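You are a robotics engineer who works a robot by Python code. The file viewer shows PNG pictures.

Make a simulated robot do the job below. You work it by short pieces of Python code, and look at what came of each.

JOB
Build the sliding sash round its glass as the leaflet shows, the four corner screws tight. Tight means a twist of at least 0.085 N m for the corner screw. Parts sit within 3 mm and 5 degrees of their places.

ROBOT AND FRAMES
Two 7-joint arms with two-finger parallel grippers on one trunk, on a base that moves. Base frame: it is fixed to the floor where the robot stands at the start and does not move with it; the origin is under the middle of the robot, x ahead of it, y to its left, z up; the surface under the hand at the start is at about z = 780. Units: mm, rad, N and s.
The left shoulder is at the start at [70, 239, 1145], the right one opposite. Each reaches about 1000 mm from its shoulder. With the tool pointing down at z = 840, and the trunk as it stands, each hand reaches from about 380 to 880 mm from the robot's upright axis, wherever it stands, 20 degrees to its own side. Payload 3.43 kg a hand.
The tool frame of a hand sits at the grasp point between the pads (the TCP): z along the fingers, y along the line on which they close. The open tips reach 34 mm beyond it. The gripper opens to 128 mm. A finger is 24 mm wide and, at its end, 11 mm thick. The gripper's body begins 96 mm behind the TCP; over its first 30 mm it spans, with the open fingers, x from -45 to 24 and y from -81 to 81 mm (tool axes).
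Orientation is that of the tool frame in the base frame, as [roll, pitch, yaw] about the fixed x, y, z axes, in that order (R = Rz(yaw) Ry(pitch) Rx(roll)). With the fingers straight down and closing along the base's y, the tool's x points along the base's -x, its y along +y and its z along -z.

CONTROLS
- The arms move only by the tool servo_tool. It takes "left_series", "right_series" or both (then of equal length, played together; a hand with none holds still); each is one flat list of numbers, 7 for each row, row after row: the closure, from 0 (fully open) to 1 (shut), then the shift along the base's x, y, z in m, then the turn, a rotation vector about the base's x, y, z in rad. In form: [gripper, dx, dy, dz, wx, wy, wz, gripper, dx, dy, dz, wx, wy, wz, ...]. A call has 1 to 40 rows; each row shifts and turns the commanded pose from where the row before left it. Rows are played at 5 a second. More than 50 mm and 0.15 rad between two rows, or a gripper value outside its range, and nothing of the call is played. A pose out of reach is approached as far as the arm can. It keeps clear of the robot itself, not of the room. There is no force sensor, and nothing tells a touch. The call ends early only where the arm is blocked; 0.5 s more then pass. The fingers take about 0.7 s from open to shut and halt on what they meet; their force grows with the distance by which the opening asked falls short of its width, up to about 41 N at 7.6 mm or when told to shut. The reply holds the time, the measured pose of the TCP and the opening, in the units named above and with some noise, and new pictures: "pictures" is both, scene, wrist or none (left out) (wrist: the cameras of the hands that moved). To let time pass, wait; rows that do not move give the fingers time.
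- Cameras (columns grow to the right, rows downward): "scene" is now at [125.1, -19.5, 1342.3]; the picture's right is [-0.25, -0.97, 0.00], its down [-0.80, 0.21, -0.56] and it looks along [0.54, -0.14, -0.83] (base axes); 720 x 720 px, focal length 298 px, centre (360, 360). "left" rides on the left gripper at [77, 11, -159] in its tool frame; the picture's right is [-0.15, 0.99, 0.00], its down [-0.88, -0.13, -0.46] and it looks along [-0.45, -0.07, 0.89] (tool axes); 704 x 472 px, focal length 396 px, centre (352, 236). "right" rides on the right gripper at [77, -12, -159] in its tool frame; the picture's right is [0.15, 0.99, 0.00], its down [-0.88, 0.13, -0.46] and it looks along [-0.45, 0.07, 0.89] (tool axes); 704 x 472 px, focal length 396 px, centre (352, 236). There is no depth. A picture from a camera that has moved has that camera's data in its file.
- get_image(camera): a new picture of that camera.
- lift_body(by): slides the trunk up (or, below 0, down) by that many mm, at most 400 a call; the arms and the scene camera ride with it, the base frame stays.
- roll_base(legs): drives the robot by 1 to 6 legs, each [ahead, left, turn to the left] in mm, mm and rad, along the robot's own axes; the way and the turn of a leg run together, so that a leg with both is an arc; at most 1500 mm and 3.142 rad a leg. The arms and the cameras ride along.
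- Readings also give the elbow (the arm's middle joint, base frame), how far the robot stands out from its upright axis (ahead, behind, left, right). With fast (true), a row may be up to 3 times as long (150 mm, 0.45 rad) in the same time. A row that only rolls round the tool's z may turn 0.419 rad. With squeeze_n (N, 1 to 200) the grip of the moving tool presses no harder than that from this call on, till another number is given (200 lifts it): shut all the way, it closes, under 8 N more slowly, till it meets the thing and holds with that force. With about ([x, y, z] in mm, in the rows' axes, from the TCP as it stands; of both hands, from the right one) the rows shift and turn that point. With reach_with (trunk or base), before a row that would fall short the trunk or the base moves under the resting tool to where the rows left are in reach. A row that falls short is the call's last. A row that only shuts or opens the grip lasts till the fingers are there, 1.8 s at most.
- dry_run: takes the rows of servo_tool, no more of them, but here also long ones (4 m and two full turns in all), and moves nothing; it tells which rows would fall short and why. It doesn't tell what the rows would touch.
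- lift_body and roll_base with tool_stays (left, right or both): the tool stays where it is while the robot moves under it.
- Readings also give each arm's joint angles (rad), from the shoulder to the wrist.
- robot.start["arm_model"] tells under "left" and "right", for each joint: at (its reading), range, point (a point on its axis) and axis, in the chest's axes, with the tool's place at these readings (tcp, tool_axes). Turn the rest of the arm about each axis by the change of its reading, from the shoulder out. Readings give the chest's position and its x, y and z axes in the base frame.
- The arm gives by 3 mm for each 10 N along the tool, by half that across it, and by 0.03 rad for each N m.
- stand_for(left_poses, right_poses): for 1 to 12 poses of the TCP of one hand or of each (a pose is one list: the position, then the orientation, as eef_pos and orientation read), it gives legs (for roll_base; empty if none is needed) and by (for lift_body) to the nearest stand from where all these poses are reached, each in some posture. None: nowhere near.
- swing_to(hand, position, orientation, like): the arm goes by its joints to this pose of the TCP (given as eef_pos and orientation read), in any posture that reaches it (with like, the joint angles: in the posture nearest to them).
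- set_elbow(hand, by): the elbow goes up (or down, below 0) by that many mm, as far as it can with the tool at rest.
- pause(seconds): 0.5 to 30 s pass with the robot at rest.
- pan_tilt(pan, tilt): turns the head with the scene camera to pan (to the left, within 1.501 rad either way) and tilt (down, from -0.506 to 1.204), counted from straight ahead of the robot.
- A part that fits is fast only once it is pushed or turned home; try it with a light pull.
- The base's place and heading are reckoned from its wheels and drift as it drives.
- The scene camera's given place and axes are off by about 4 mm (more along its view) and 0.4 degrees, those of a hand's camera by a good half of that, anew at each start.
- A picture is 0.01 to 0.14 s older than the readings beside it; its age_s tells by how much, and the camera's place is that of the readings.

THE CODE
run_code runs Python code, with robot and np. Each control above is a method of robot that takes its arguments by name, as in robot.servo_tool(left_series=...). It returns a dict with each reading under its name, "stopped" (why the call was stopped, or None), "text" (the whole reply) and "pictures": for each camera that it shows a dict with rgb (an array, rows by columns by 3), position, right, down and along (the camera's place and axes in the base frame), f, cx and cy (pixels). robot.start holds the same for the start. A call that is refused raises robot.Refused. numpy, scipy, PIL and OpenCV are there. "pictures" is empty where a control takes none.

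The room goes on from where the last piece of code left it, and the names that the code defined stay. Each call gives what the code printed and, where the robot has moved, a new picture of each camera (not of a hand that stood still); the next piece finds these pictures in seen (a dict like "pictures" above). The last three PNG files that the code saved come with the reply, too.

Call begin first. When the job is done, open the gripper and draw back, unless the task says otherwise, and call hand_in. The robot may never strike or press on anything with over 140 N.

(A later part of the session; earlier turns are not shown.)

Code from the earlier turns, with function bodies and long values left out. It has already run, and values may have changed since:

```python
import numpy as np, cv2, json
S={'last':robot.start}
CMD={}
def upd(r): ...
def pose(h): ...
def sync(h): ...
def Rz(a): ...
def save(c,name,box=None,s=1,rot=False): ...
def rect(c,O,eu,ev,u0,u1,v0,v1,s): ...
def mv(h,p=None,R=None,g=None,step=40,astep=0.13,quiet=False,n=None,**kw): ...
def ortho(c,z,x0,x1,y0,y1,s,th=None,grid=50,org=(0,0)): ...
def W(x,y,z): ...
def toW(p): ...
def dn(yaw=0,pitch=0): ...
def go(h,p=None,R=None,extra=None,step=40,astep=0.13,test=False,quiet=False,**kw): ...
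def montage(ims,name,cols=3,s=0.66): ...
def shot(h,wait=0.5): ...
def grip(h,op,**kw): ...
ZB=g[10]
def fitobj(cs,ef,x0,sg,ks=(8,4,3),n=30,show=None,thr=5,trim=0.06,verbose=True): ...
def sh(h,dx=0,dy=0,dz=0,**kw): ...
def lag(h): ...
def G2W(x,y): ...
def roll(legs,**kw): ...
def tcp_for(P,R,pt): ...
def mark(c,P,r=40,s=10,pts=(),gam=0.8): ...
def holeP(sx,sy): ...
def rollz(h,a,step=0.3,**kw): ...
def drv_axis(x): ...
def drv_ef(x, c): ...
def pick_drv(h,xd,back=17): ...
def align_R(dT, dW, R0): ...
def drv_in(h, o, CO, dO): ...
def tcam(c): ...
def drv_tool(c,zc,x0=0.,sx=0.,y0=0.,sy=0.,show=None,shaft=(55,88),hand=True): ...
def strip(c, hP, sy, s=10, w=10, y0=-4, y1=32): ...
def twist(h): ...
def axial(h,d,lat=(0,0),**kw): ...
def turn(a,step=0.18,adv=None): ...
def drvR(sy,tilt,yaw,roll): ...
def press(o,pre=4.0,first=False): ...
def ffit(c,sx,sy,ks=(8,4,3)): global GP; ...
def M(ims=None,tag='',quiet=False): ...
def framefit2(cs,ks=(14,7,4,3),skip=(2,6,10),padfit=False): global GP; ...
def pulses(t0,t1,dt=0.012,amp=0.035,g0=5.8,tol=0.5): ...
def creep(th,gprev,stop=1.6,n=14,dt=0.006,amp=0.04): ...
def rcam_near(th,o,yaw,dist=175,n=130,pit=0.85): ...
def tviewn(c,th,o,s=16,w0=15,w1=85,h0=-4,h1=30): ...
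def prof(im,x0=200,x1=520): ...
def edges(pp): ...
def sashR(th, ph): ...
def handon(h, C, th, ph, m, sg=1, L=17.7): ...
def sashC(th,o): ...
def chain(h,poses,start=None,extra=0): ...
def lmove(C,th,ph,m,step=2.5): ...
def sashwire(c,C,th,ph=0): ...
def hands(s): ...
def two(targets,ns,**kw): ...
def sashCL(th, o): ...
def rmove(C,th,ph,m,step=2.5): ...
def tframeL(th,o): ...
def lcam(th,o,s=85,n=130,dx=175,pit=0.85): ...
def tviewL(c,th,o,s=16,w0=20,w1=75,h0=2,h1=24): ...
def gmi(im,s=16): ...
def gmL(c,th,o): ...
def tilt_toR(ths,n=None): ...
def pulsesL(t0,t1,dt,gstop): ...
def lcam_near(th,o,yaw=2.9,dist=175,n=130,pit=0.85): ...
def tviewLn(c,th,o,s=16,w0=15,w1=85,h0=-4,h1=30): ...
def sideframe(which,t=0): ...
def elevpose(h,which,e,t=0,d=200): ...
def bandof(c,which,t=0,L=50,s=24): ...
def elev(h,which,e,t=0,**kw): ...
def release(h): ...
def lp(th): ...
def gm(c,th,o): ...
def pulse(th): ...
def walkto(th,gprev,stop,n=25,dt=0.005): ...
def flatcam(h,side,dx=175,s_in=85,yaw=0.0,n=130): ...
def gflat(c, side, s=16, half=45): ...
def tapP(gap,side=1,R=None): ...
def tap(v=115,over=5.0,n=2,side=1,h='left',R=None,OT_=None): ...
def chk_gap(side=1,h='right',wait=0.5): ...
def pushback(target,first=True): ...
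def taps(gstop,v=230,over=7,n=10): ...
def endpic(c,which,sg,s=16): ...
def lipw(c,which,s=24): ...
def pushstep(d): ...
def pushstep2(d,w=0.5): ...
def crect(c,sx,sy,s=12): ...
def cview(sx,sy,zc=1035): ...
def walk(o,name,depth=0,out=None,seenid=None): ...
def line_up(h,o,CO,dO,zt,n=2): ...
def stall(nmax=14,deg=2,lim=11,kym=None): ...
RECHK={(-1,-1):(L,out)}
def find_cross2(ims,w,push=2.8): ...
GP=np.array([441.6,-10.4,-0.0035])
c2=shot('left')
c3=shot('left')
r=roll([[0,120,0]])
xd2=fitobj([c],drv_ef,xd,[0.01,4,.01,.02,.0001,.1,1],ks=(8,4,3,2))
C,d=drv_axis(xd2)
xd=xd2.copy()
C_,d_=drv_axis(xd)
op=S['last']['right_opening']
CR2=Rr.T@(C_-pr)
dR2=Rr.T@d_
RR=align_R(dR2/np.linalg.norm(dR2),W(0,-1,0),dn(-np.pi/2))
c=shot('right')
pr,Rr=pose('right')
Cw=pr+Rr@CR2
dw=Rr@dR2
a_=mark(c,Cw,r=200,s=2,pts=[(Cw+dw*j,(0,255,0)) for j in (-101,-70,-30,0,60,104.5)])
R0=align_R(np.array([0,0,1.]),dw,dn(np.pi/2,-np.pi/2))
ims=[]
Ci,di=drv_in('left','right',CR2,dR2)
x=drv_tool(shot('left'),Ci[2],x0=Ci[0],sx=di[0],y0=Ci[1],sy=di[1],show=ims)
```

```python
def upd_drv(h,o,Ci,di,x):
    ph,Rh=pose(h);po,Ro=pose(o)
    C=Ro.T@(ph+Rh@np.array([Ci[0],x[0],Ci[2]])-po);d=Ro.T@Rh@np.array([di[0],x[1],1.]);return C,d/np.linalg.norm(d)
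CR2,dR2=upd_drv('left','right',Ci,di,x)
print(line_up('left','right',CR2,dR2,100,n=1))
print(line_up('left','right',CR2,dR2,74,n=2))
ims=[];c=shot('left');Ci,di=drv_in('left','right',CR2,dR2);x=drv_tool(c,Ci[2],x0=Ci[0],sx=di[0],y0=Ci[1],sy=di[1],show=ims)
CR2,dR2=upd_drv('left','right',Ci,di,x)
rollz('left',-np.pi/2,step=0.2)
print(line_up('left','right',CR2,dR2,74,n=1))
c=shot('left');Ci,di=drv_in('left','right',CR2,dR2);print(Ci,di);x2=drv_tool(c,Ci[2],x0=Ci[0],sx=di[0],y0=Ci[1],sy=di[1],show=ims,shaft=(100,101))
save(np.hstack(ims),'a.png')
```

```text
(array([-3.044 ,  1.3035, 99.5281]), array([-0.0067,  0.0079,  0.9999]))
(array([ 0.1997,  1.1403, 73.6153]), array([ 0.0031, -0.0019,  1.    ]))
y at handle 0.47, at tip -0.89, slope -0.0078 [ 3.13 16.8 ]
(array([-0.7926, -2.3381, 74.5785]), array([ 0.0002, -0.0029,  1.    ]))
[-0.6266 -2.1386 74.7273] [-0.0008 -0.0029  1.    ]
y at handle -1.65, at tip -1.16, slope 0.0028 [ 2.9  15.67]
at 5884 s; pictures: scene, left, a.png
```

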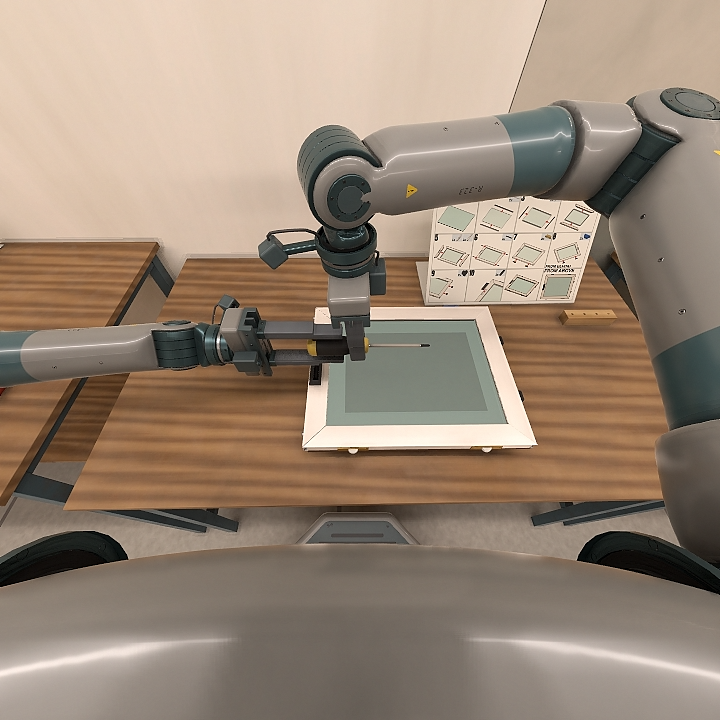

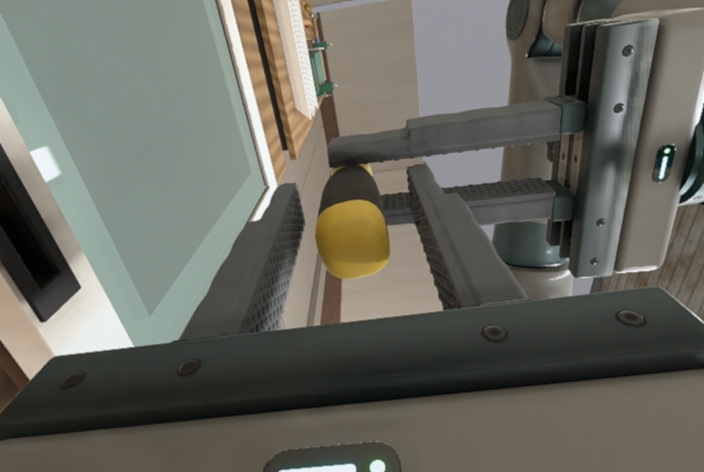

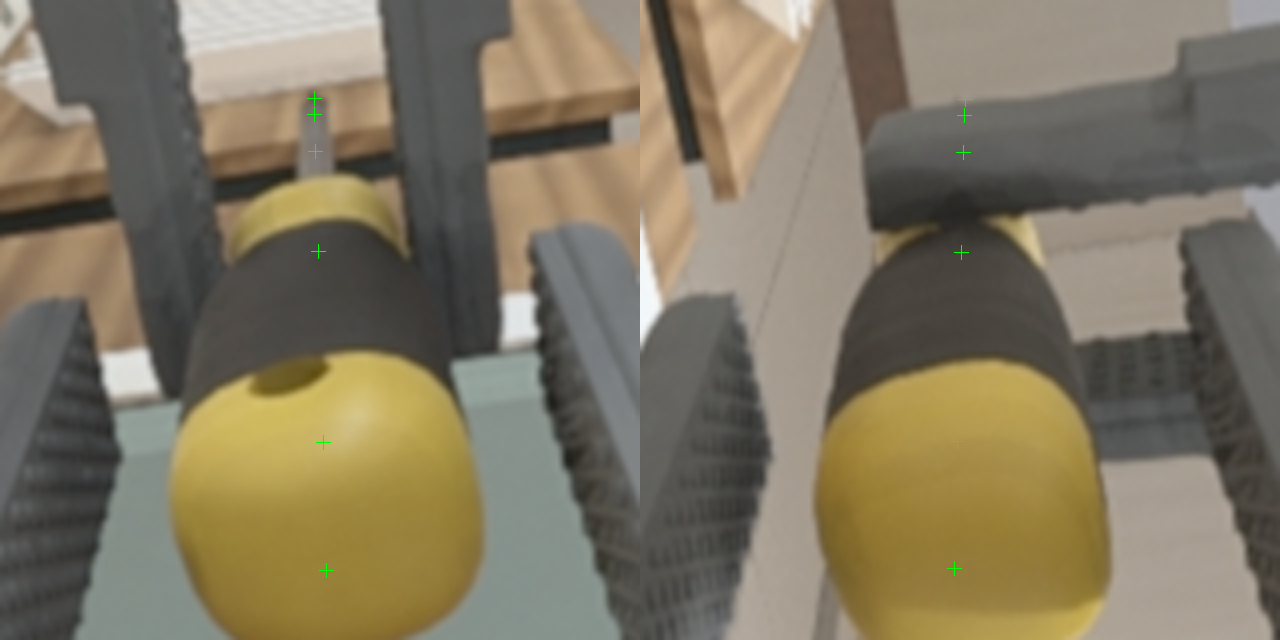

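```python
p,R=CMD['left'];mv('left',p+R@[-0.5,-1.7,1.2],R@Rz(np.radians(-7)),quiet=True)
Ci,di=drv_in('left','right',CR2,dR2);print(Ci,di);assert abs(Ci[1])<2.5 and abs(Ci[0])<2.5
op=grip('left',0,squeeze_n=200);upd(robot.pause(seconds=0.6));op=S['last']['left_opening'];print(op,lag('left'),lag('right'));assert 26<op<31
grip('right',56,squeeze_n=200);upd(robot.pause(seconds=0.5))
sh('right',0,-3,60,step=20,quiet=True)
c=shot('right');p,R=pose('left')
b=rect(c,p,R[:,2],R[:,0],-70,190,-25,25,5).copy()
for z in range(-60,190,10): cv2.drawMarker(b,(int((z+70)*5),125),(0,255,0),cv2.MARKER_CROSS,10,1)
go('right',W(420,-100,1100),dn(-np.pi/2),extra=0,quiet=True)
rollz('left',np.radians(97))
ims=[];c=shot('left');x=drv_tool(c,73.5,show=ims);print(S['last']['left_opening'],S['last']['left_joint angles'])
t=tcam(c);ims.append(mark(t,np.array([0,0,178.]),r=20,s=16,pts=[(np.array([0,0,178.]),(0,255,0)),(np.array([2,0,178.]),(255,0,0))]))
montage(ims,'a.png',cols=2,s=1);save(b,'b.png')
```

```text
[-0.6254 -0.647  73.7567] [ 0.0014 -0.0017  1.    ]
28.9 [0.4 0.8 1.1] [-0.   3.4 -0.9]
y at handle 0.18, at tip 0.17, slope -0.0000 [ 2.77 16.16]
28.9 [0.833, 1.016, -1.279, 2.213, -0.377, 0.408, -1.716]
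at 5893 s; pictures: scene, right, left, a.png, b.png
```

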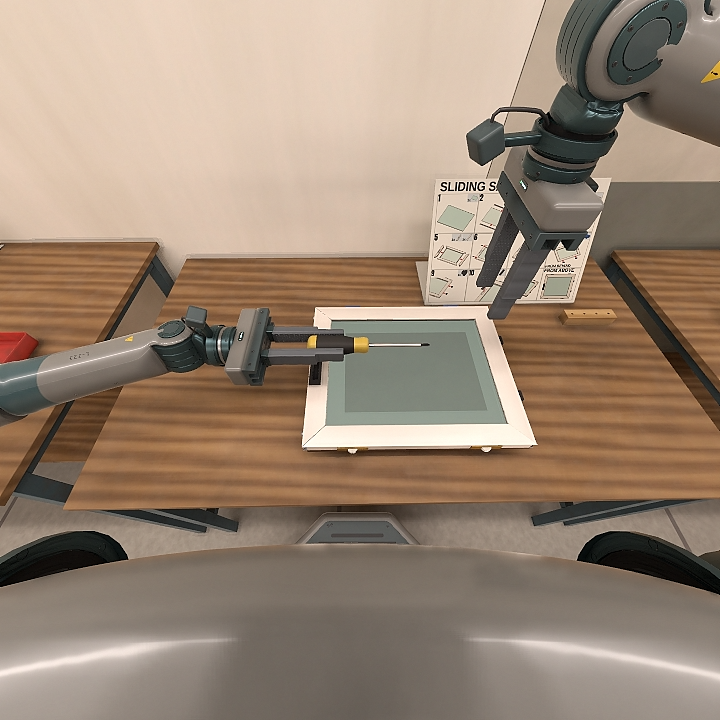

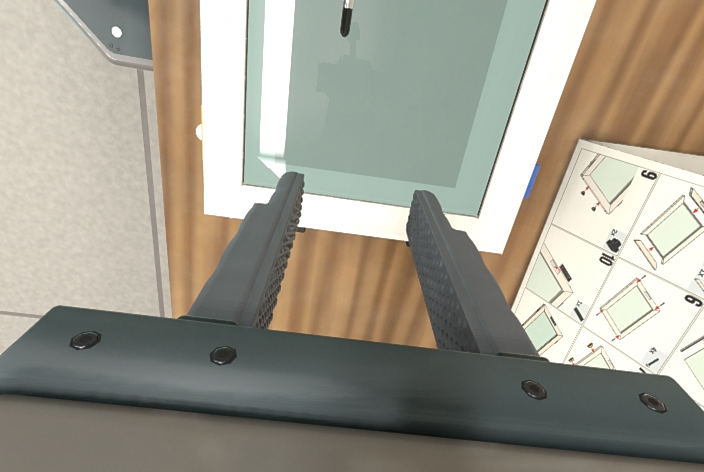

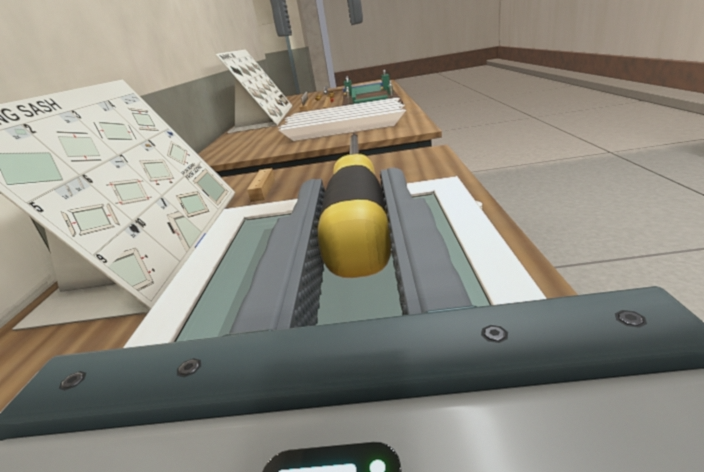

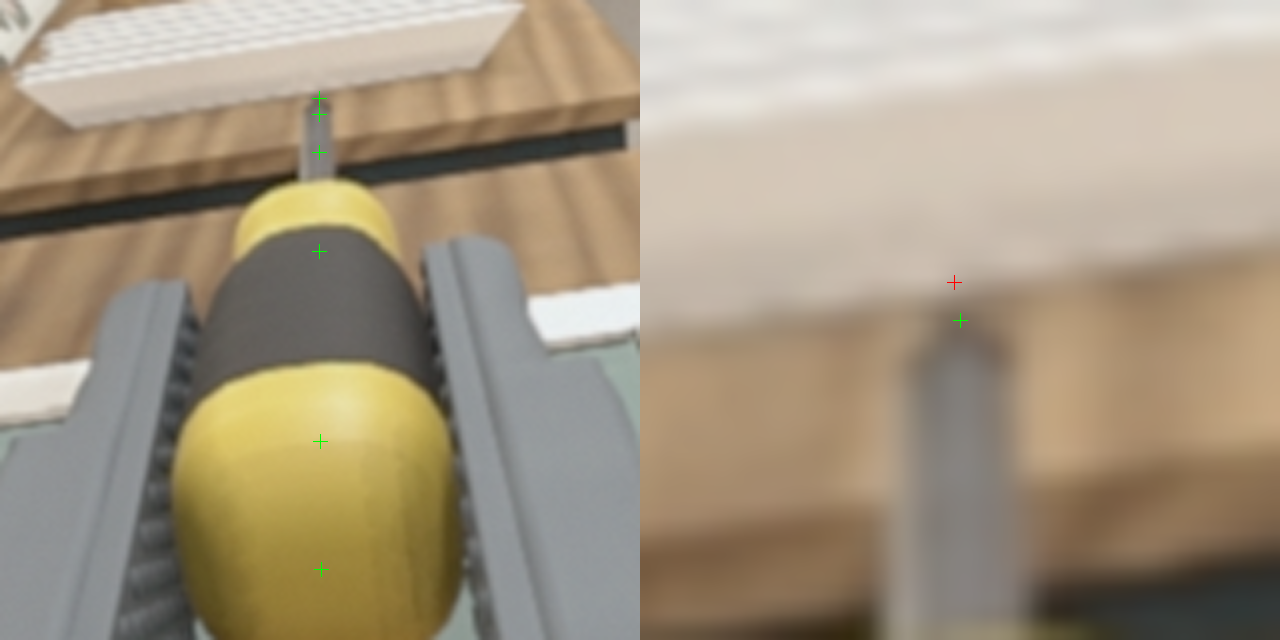

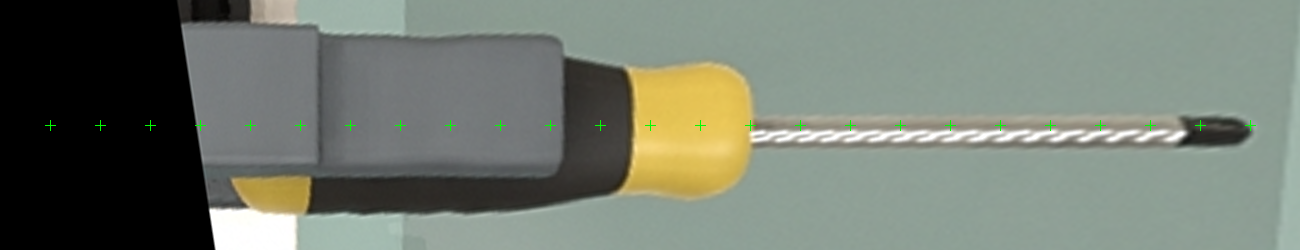

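```python
TIPD=np.array([-0.2,0.1,179.])
sync('left')
hP=holeP(-1,1);R=drvR(1,0.05,0.0,0)
go('left',tcp_for([380,200,985],R,TIPD),R,extra=0,quiet=True)
go('left',tcp_for(hP+[0,45,110],R,TIPD),R,extra=0)
go('left',tcp_for(hP+[0,38,45],R,TIPD),R,extra=0,step=25);print(toW(S['last']['left_elbow']))
grip('right',0,squeeze_n=200)
RW=dn(-np.pi/2+GP[2],-0.1)
go('right',W(420,40,1000),RW,extra=0,quiet=True);c1=shot('right')
go('right',W(*G2W(-153,166),945),RW,extra=0,quiet=True);c2=shot('right')
framefit2([c1,c2],ks=(10,6,4,3))
go('right',W(*G2W(-153,166),ZB+18+34.7+14),RW,extra=0)
c=shot('right');print(ffit(c,-1,1),GP)
save(ortho(c,ZB+18,255,375,130,250,7,grid=10),'a.png')
```

```text
left W [302.1 424.1 967.4] err [ 0.1  0.3 -0.2] [-0.003  0.005  0.005] q [ 0.46  1.66 -1.16  2.09  0.02  1.09 -2.27] t 5895.5
left W [299.6 416.5 903.1] err [-2.5 -0.3  0.5] [-0.004  0.005  0.006] q [ 0.41  1.55 -1.2   2.   -0.03  1.07 -2.35] t 5896.6
[  79.2145  773.2739 1144.5   ]
fit [440.6321 -10.3909  -0.0096] +- [0.168 8.    0.002] res 0.68 [(0, 1, 22), (0, 3, 18)]
rel jig [ 1.1391  3.0328 -0.0096]
right W [287.4 161.1 905.8] err [-1.8  4.  -0.4] [-0.002 -0.001  0.002] q [ 1.47  0.1  -1.6   2.35 -1.73  1.54  0.66] t 5902.1
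True [440.6321  -9.677   -0.003 ]
at 5903 s; pictures: scene, right, left, a.png
```

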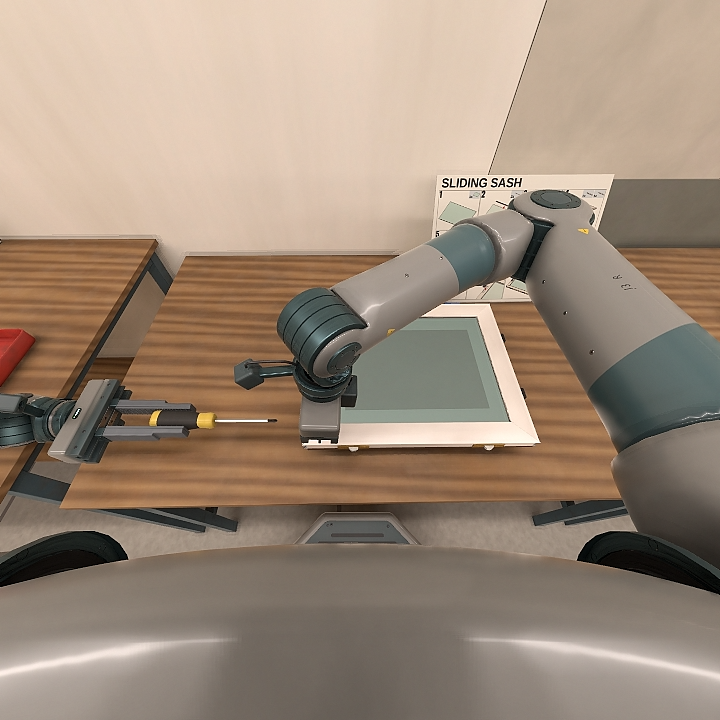

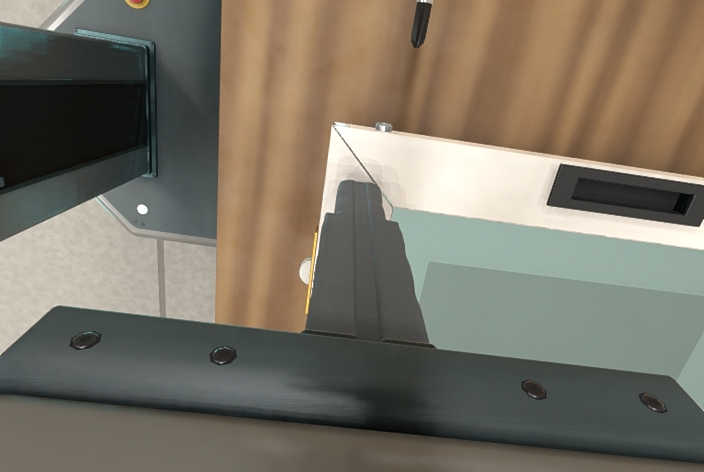

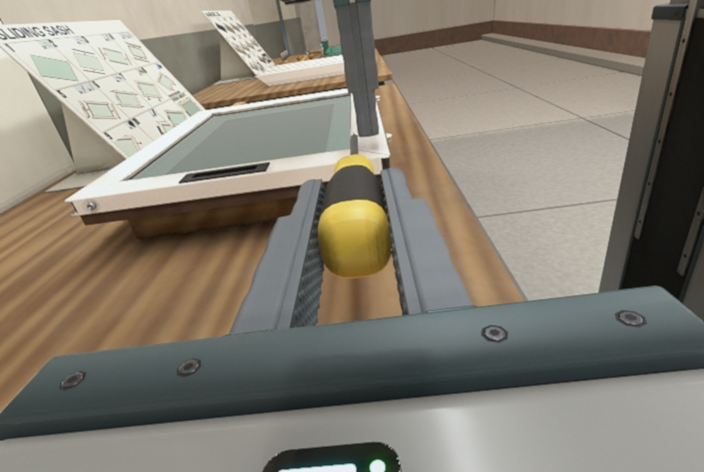

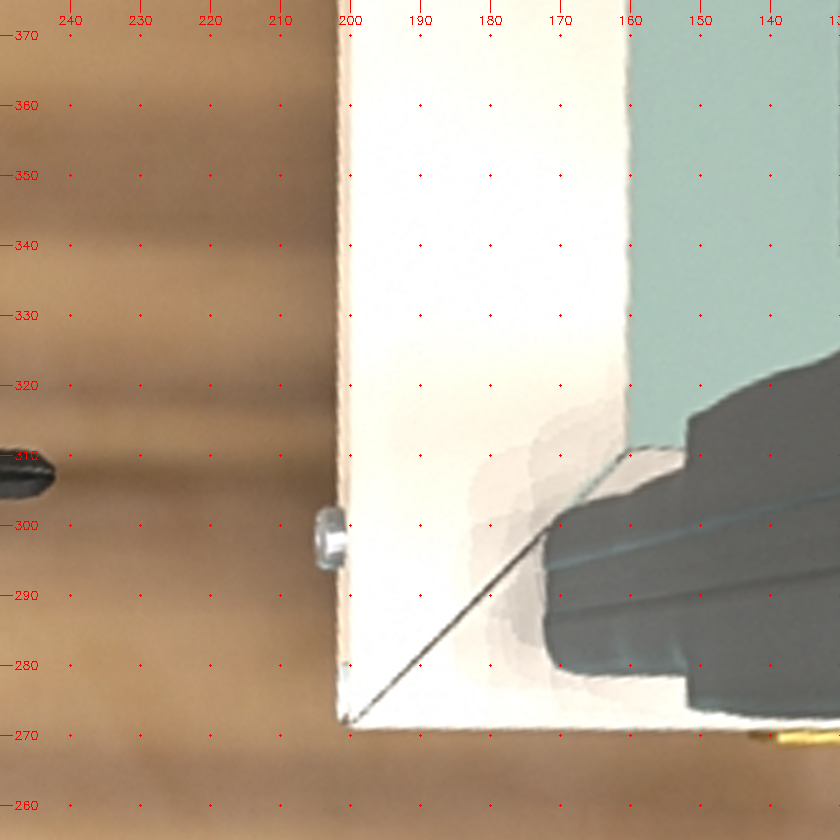

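```python
sh('right',1,-6,0,quiet=True)
press('right',pre=4,first=True)
DR=dict(h='left',o='right',sx=-1,sy=1,roll=0,lo=-60,hi=60,z0=0.0,x0=0.3,tilt=0.05,yaw=0,tot=0,f2=3.8)
c=shot('right',0);print(ffit(c,-1,1),GP)
hP=holeP(-1,1);R=drvR(1,0.05,0,0)
go('left',tcp_for(hP+[1,26,15],R,TIPD),R,extra=0,quiet=True,step=15)
go('left',tcp_for(hP+[1,15,0.5],R,TIPD),R,extra=0,step=6);print(toW(S['last']['left_elbow']))
ims=[];w=M(ims);turn(-60,adv=0,step=0.2);w=M(ims)
axial('left',-w['depth']-4.0,lat=(0.8*(w['xh']-w['xb']+0.3),0.7*(0.0-w['hz'])),step=3);w=M(ims)
axial('left',-w['depth']-1.5,lat=(0.8*(w['xh']-w['xb']+0.3),0.7*(0.1-w['hz'])),step=3);w=M(ims)
montage(ims,'a.png',cols=4,s=1.2);print(toW(S['last']['left_elbow']))
```

```text
press off [-1.   2.4 -1. ] z [np.float64(895.4), np.float64(893.1)] lag [0.4 2.  2.8]
True [440.6321 -10.8064  -0.0043]
left W [300.8 392.6 858. ] err [-1.6 -0.8 -0.1] [-0.003  0.005  0.009] q [ 0.37  1.45 -1.22  1.96 -0.07  1.02 -2.38] t 5908.6
[  92.1589  767.6801 1100.9   ]
 0 xb 3.22 tip 14.61 xh -0.60 f2 3.59 ly -0.90 hz 2.78 gy 2.97 yaw -2.64 depth -11.02 -4.3
 -60 xb 2.02 tip 15.35 xh -0.10 f2 3.60 ly 0.80 hz 0.52 gy 3.08 yaw -1.69 depth -11.75 4.1
 -60 xb 0.03 tip 7.10 xh -0.10 f2 3.61 ly 0.40 hz -0.28 gy 2.98 yaw -2.15 depth -3.49 4.1
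 -60 xb 0.83 tip 4.84 xh 0.00 f2 3.60 ly -0.00 hz -0.26 gy 3.01 yaw -2.04 depth -1.24 4.1
[  93.9424  762.0339 1099.4   ]
at 5914 s; pictures: scene, right, left, a.png
```

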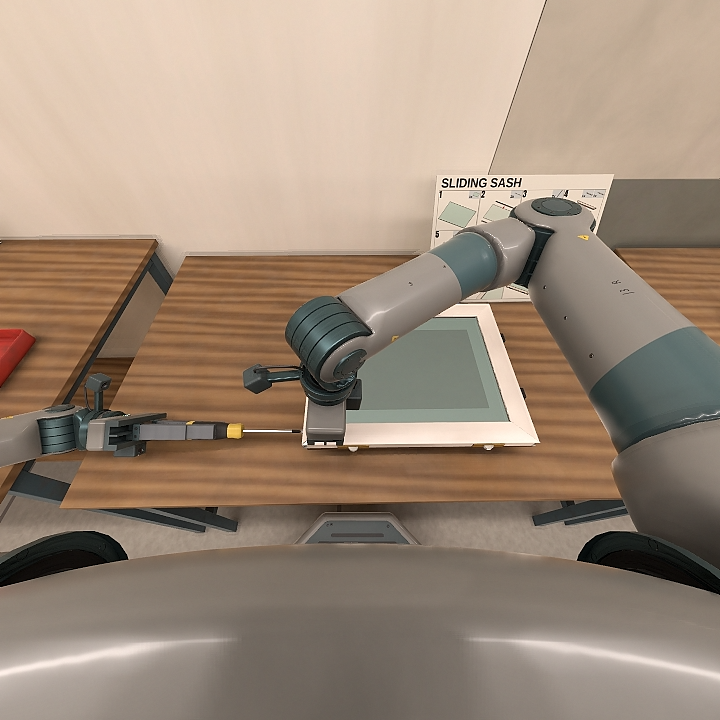

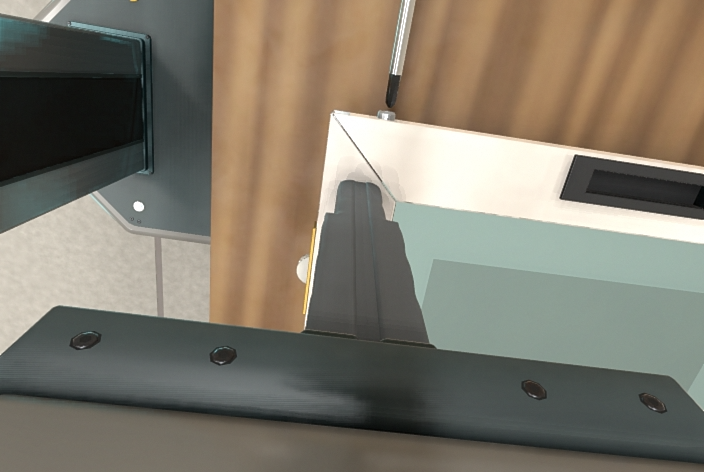

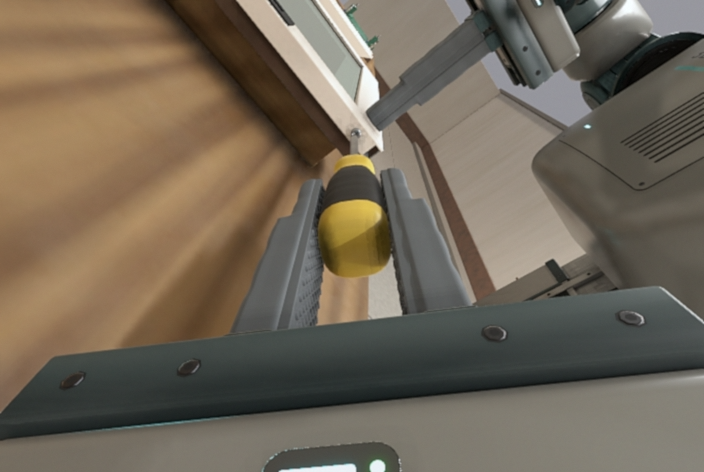

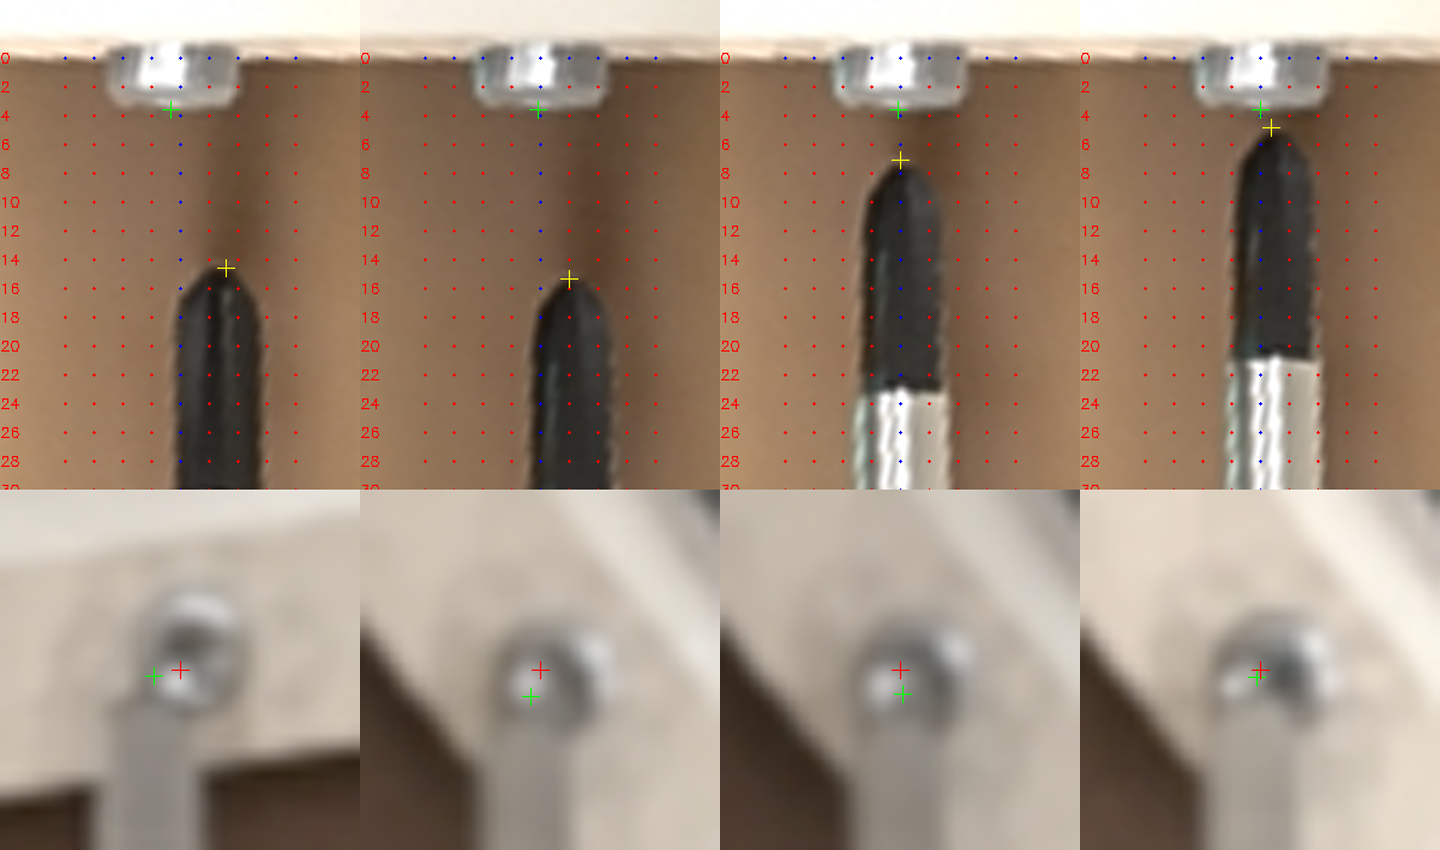

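```python
DR['x0']=0.0
axial('left',0.3,lat=(-0.6,1.0));ims=[];w=M(ims)
if abs(w['xh']-w['xb'])<1.2:
    w=find_cross2(ims,w)
montage(ims[-10:],'a.png',cols=5,s=1)
print(lag('left'),lag('right'),S['last']['left_opening'],toW(S['last']['left_elbow']))
```

```text
-60 xb 0.33 tip 4.76 xh 0.10 f2 3.55 ly -0.10 hz 0.88 gy 3.02 yaw -2.00 depth -1.20 4.1
 -60 xb -0.35 tip 0.83 xh -0.40 f2 3.59 ly 3.10 hz 0.64 gy 2.59 yaw -3.71 depth 2.75 4.0
 -52 xb -0.05 tip 0.81 xh -0.10 f2 3.57 ly 3.20 hz 0.73 gy 2.70 yaw -3.55 depth 2.76 -3.2
 -44 xb 0.05 tip 0.82 xh -0.00 f2 3.61 ly 3.20 hz 0.74 gy 2.63 yaw -3.78 depth 2.80 1.5
 -36 xb 0.15 tip 0.87 xh 0.10 f2 3.59 ly 3.20 hz 0.91 gy 2.74 yaw -3.22 depth 2.72 1.2
 -28 xb 0.15 tip 0.94 xh -0.00 f2 3.65 ly 1.90 hz 0.91 gy 2.68 yaw -3.25 depth 2.71 -0.8
 -20 xb 0.15 tip 0.93 xh 0.10 f2 3.59 ly 2.20 hz 1.12 gy 2.74 yaw -3.19 depth 2.66 0.0
 -12 xb 0.14 tip 0.75 xh 0.00 f2 3.56 ly 2.10 hz 1.05 gy 2.80 yaw -2.93 depth 2.80 3.9
 -4 xb 0.14 tip -0.13 xh -0.10 f2 3.54 ly 1.70 hz 1.27 gy 2.75 yaw -3.17 depth 3.66 -0.1
[-1.1  1.7 -0.2] [0.4 2.1 2.7] 28.9 [  94.0324  764.8217 1091.9   ]
at 5925 s; pictures: scene, left, a.png
```

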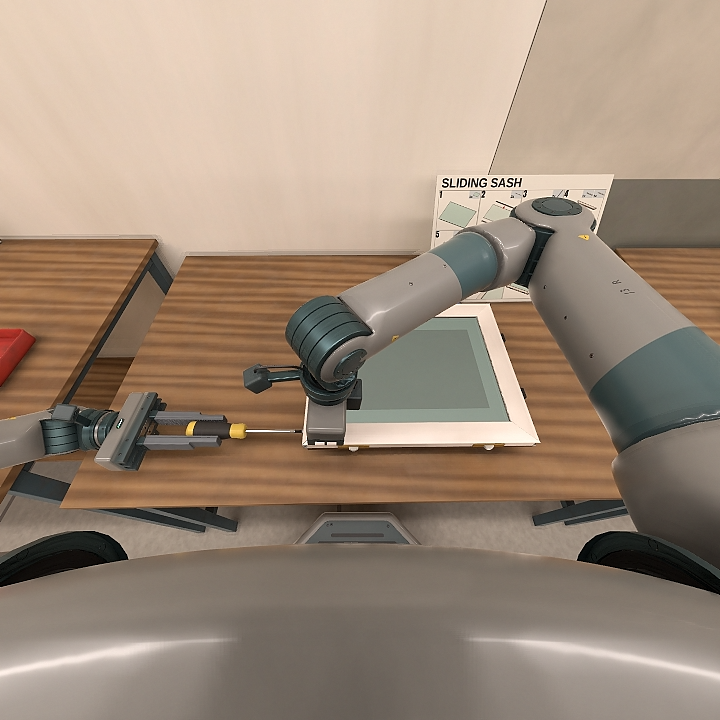

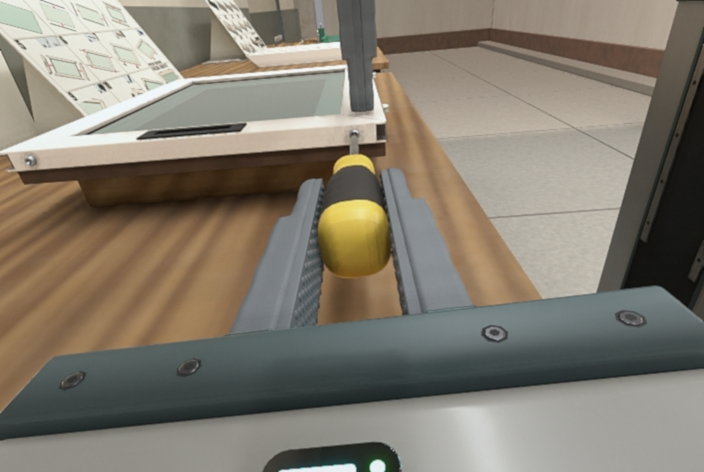

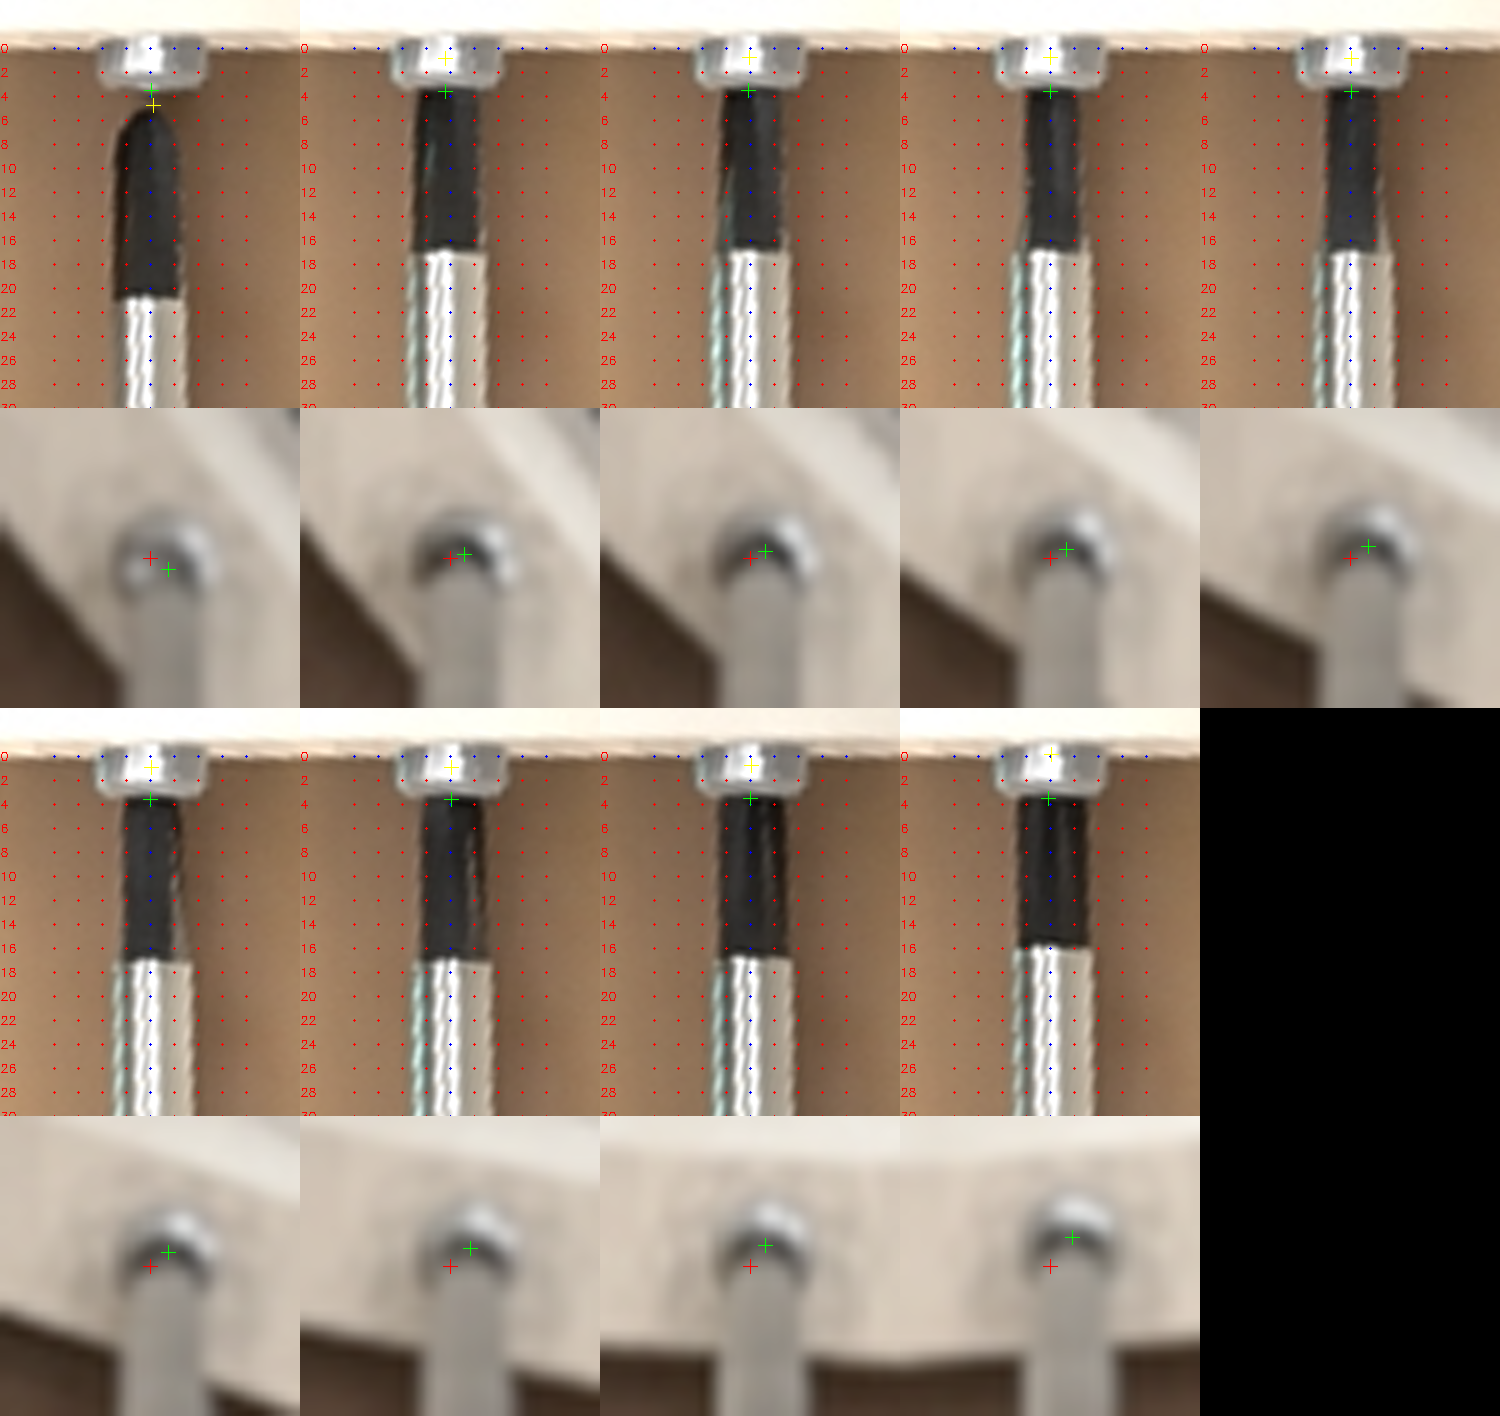

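```python
def stall(nmax=14,deg=2,lim=11,kym=None):
    h=DR['h'];L=[]
    for i in range(nmax):
        if DR['roll']+deg>DR['hi']+0.01: break
        turn(deg,adv=0);L.append((DR['roll'],round(twist(h)[2]*1000,1),S['last'][h+'_opening']))
        if kym is not None: kym.append(strip(shot(DR['o'],0),holeP(DR['sx'],DR['sy']),DR['sy'],s=16,w=7,y0=-1,y1=7))
        ref=max(np.median([l[1] for l in L[:3]]),-3) if len(L)>2 else 1.0
        if ref-L[-1][1]>lim or L[-1][2]>29.6: break
    print([(a,float(b),c) for a,b,c in L]);return L
axial('left',1.0)
kym=[];L=stall(kym=kym,lim=11);w=M();montage(kym,'a.png',cols=5,s=1.5)
```

```text
[(-2, 1.0, 28.9), (0, 0.4, 28.9), (2, 0.3, 28.9), (4, -3.3, 28.9), (6, -10.1, 28.9), (8, -17.3, 28.9)]
 8 xb -0.06 tip -0.20 xh 0.00 f2 3.52 ly 2.30 hz 0.84 gy 2.74 yaw -2.96 depth 3.72 -17.2
at 5929 s; pictures: scene, left, a.png
```

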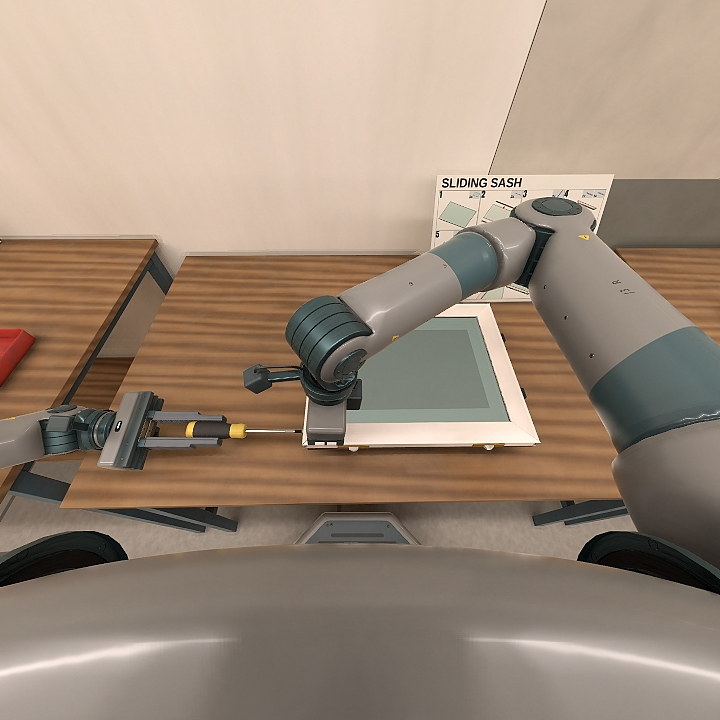

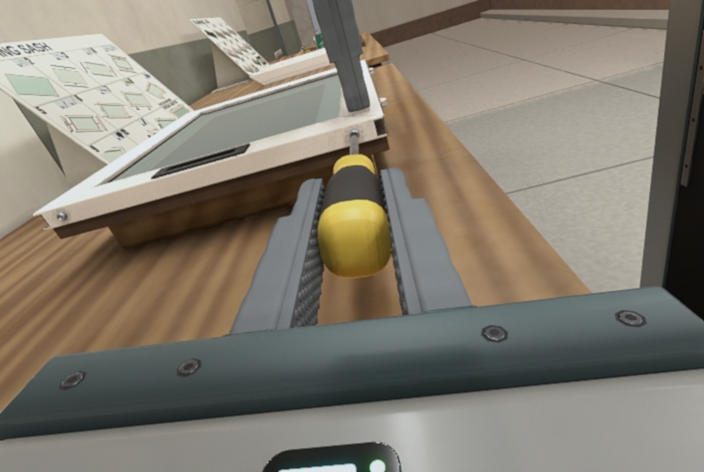

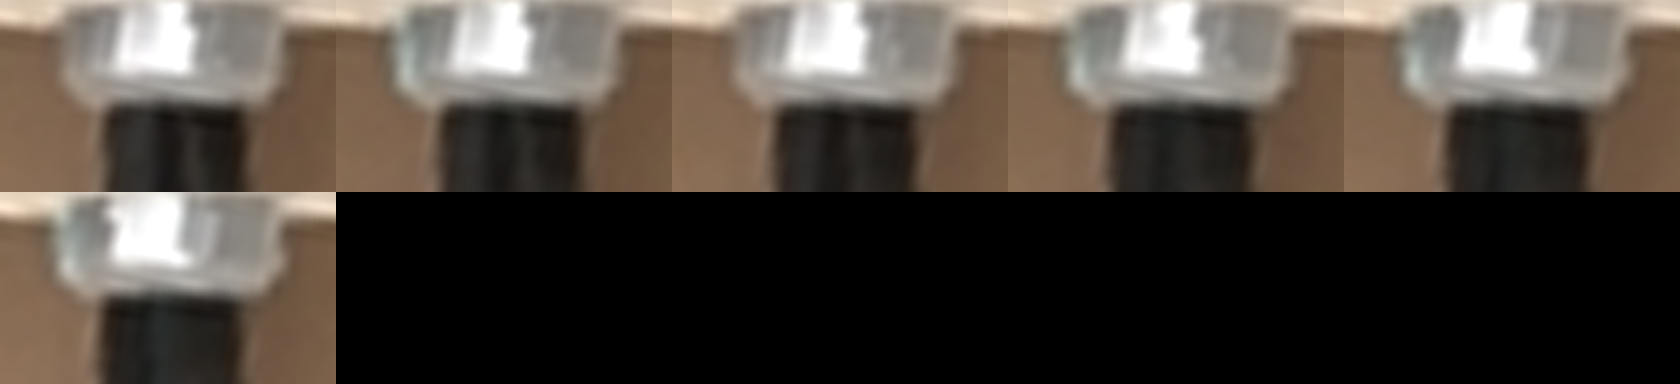

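```python
out=[]
for a in (-2,-2):
    turn(a,adv=0);out.append((DR['roll'],float(twist('left')[2]*1000),S['last']['left_opening']))
print(out);RECHK[-1,1]=(L,out)
axial('left',-8,step=4);w=M();assert w['depth']<0
axial('left',-25,step=12);turn(-DR['roll'],adv=0,step=0.2);sh('left',0,0,55,quiet=True);sync('left')
sh('right',0,0,10,quiet=True,step=5);sh('right',5,-6,45,quiet=True,step=15);sync('right')
hP=holeP(1,1);R=drvR(1,0.06,-0.02,0)
go('left',tcp_for(hP+[-140,40,60],R,TIPD),R,extra=0);print(toW(S['last']['left_elbow']))
go('left',tcp_for(hP+[0,38,45],R,TIPD),R,extra=0,step=25);print(toW(S['last']['left_elbow']))
pp=G2W(153,160);RW=dn(-np.pi/2+GP[2],-0.1)
go('right',W(*pp,ZB+18+34.7+50),RW,extra=0,quiet=True)
go('right',W(*pp,ZB+18+34.7+14),RW,extra=0)
c=shot('right');print(ffit(c,1,1),GP)
save(ortho(c,ZB+18,530,650,130,250,7,grid=10),'a.png')
```

```text
[(6, -3.2, 28.9), (4, 7.1000000000000005, 28.9)]
 4 xb -0.25 tip 4.94 xh -0.10 f2 3.52 ly -1.50 hz 2.03 gy 2.73 yaw -3.47 depth -1.43 3.1
left W [445.9 418.2 922. ] err [0.1 0.9 2.6] [-0.002  0.002  0.006] q [ 0.64  1.29 -1.07  1.7  -0.2   1.18 -1.94] t 5937.7
[ 148.1998  749.1345 1064.6   ]
left W [586.4 415.9 905.5] err [0.6 0.6 1.1] [-0.002  0.002  0.004] q [ 0.86  0.97 -1.08  1.2  -0.34  1.4  -1.81] t 5939.6
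[ 260.9607  678.063  1012.9   ]
right W [594.2 150.3 906.7] err [0.9 1.5 0.5] [-0.001  0.004  0.003] q [ 1.48  0.19 -1.52  1.48 -1.63  1.5  -0.29] t 5943.3
True [439.7921 -10.3154   0.0008]
at 5944 s; pictures: scene, right, left, a.png
```

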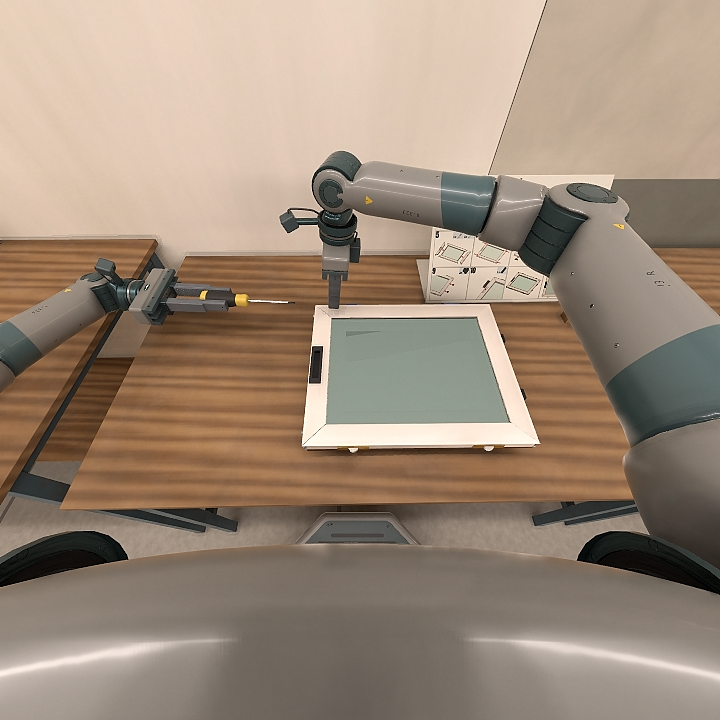

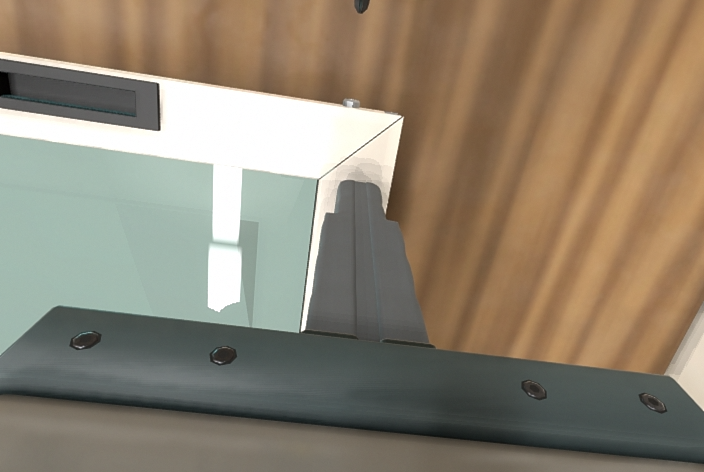

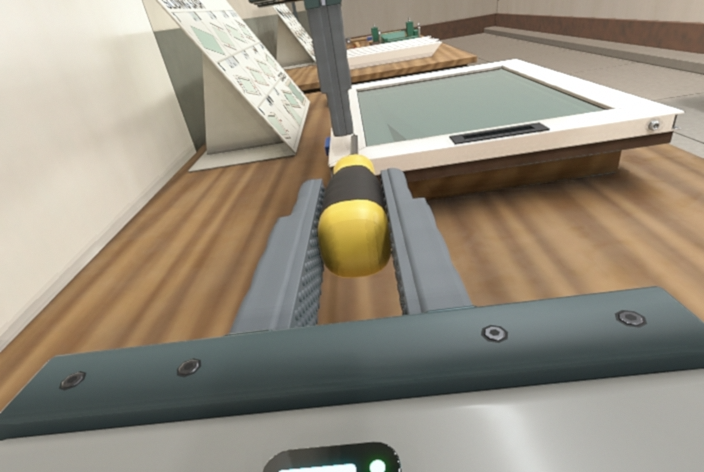

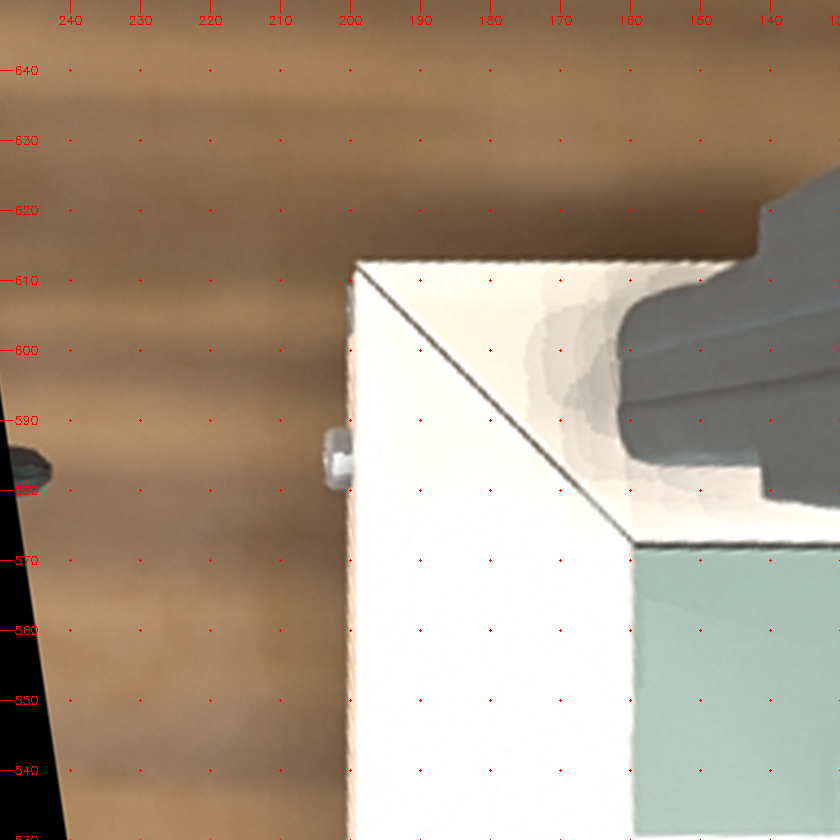

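```python
press('right',pre=4,first=True)
DR=dict(h='left',o='right',sx=1,sy=1,roll=0,lo=-60,hi=56,z0=0.7,x0=0.3,tilt=0.06,yaw=-0.02,tot=0,f2=3.7)
GP[0]+=3.0
c=shot('right',0);print(ffit(c,1,1),GP)
hP=holeP(1,1);R=drvR(1,0.06,-0.02,0)
go('left',tcp_for(hP+[0,26,15],R,TIPD),R,extra=0,quiet=True,step=15)
go('left',tcp_for(hP+[0,15,0.5],R,TIPD),R,extra=0,step=6);print(toW(S['last']['left_elbow']))
ims=[];w=M(ims);turn(-20,adv=0,step=0.2);w=M(ims)
axial('left',-w['depth']-4.0,lat=(0.8*(w['xh']-w['xb']+0.3),0.7*(1.0-w['hz'])),step=3);w=M(ims)
axial('left',-w['depth']-1.5,lat=(0.8*(w['xh']-w['xb']+0.3),0.7*(1.0-w['hz'])),step=3);w=M(ims)
montage(ims,'a.png',cols=4,s=1.2);print(toW(S['last']['left_elbow']))
```

```text
press off [ 1.1  1.8 -0.4] z [np.float64(896.3), np.float64(893.4)] lag [0.7 0.8 3.7]
True [442.7921 -11.2757   0.0013]
left W [587.1 392.9 861.9] err [0.2 0.5 2. ] [-0.004  0.003 -0.004] q [ 0.82  0.9  -1.08  1.14 -0.36  1.38 -1.87] t 5947.3
[269.743  659.5395 986.    ]
 0 xb 1.25 tip 15.96 xh 1.20 f2 3.93 ly 0.50 hz 2.46 gy 2.08 yaw 1.06 depth -12.03 -1.3
 -20 xb 0.64 tip 16.00 xh 0.60 f2 3.72 ly 0.80 hz 2.39 gy 2.10 yaw 1.92 depth -12.28 0.6
 -20 xb 0.04 tip 7.96 xh 0.20 f2 3.61 ly 2.00 hz 0.90 gy 2.15 yaw 2.02 depth -4.35 2.6
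 -20 xb -0.34 tip 4.87 xh -0.20 f2 3.91 ly 0.50 hz 0.62 gy 1.98 yaw 0.87 depth -0.96 2.6
[274.716  661.5814 999.    ]
at 5952 s; pictures: scene, right, left, a.png
```

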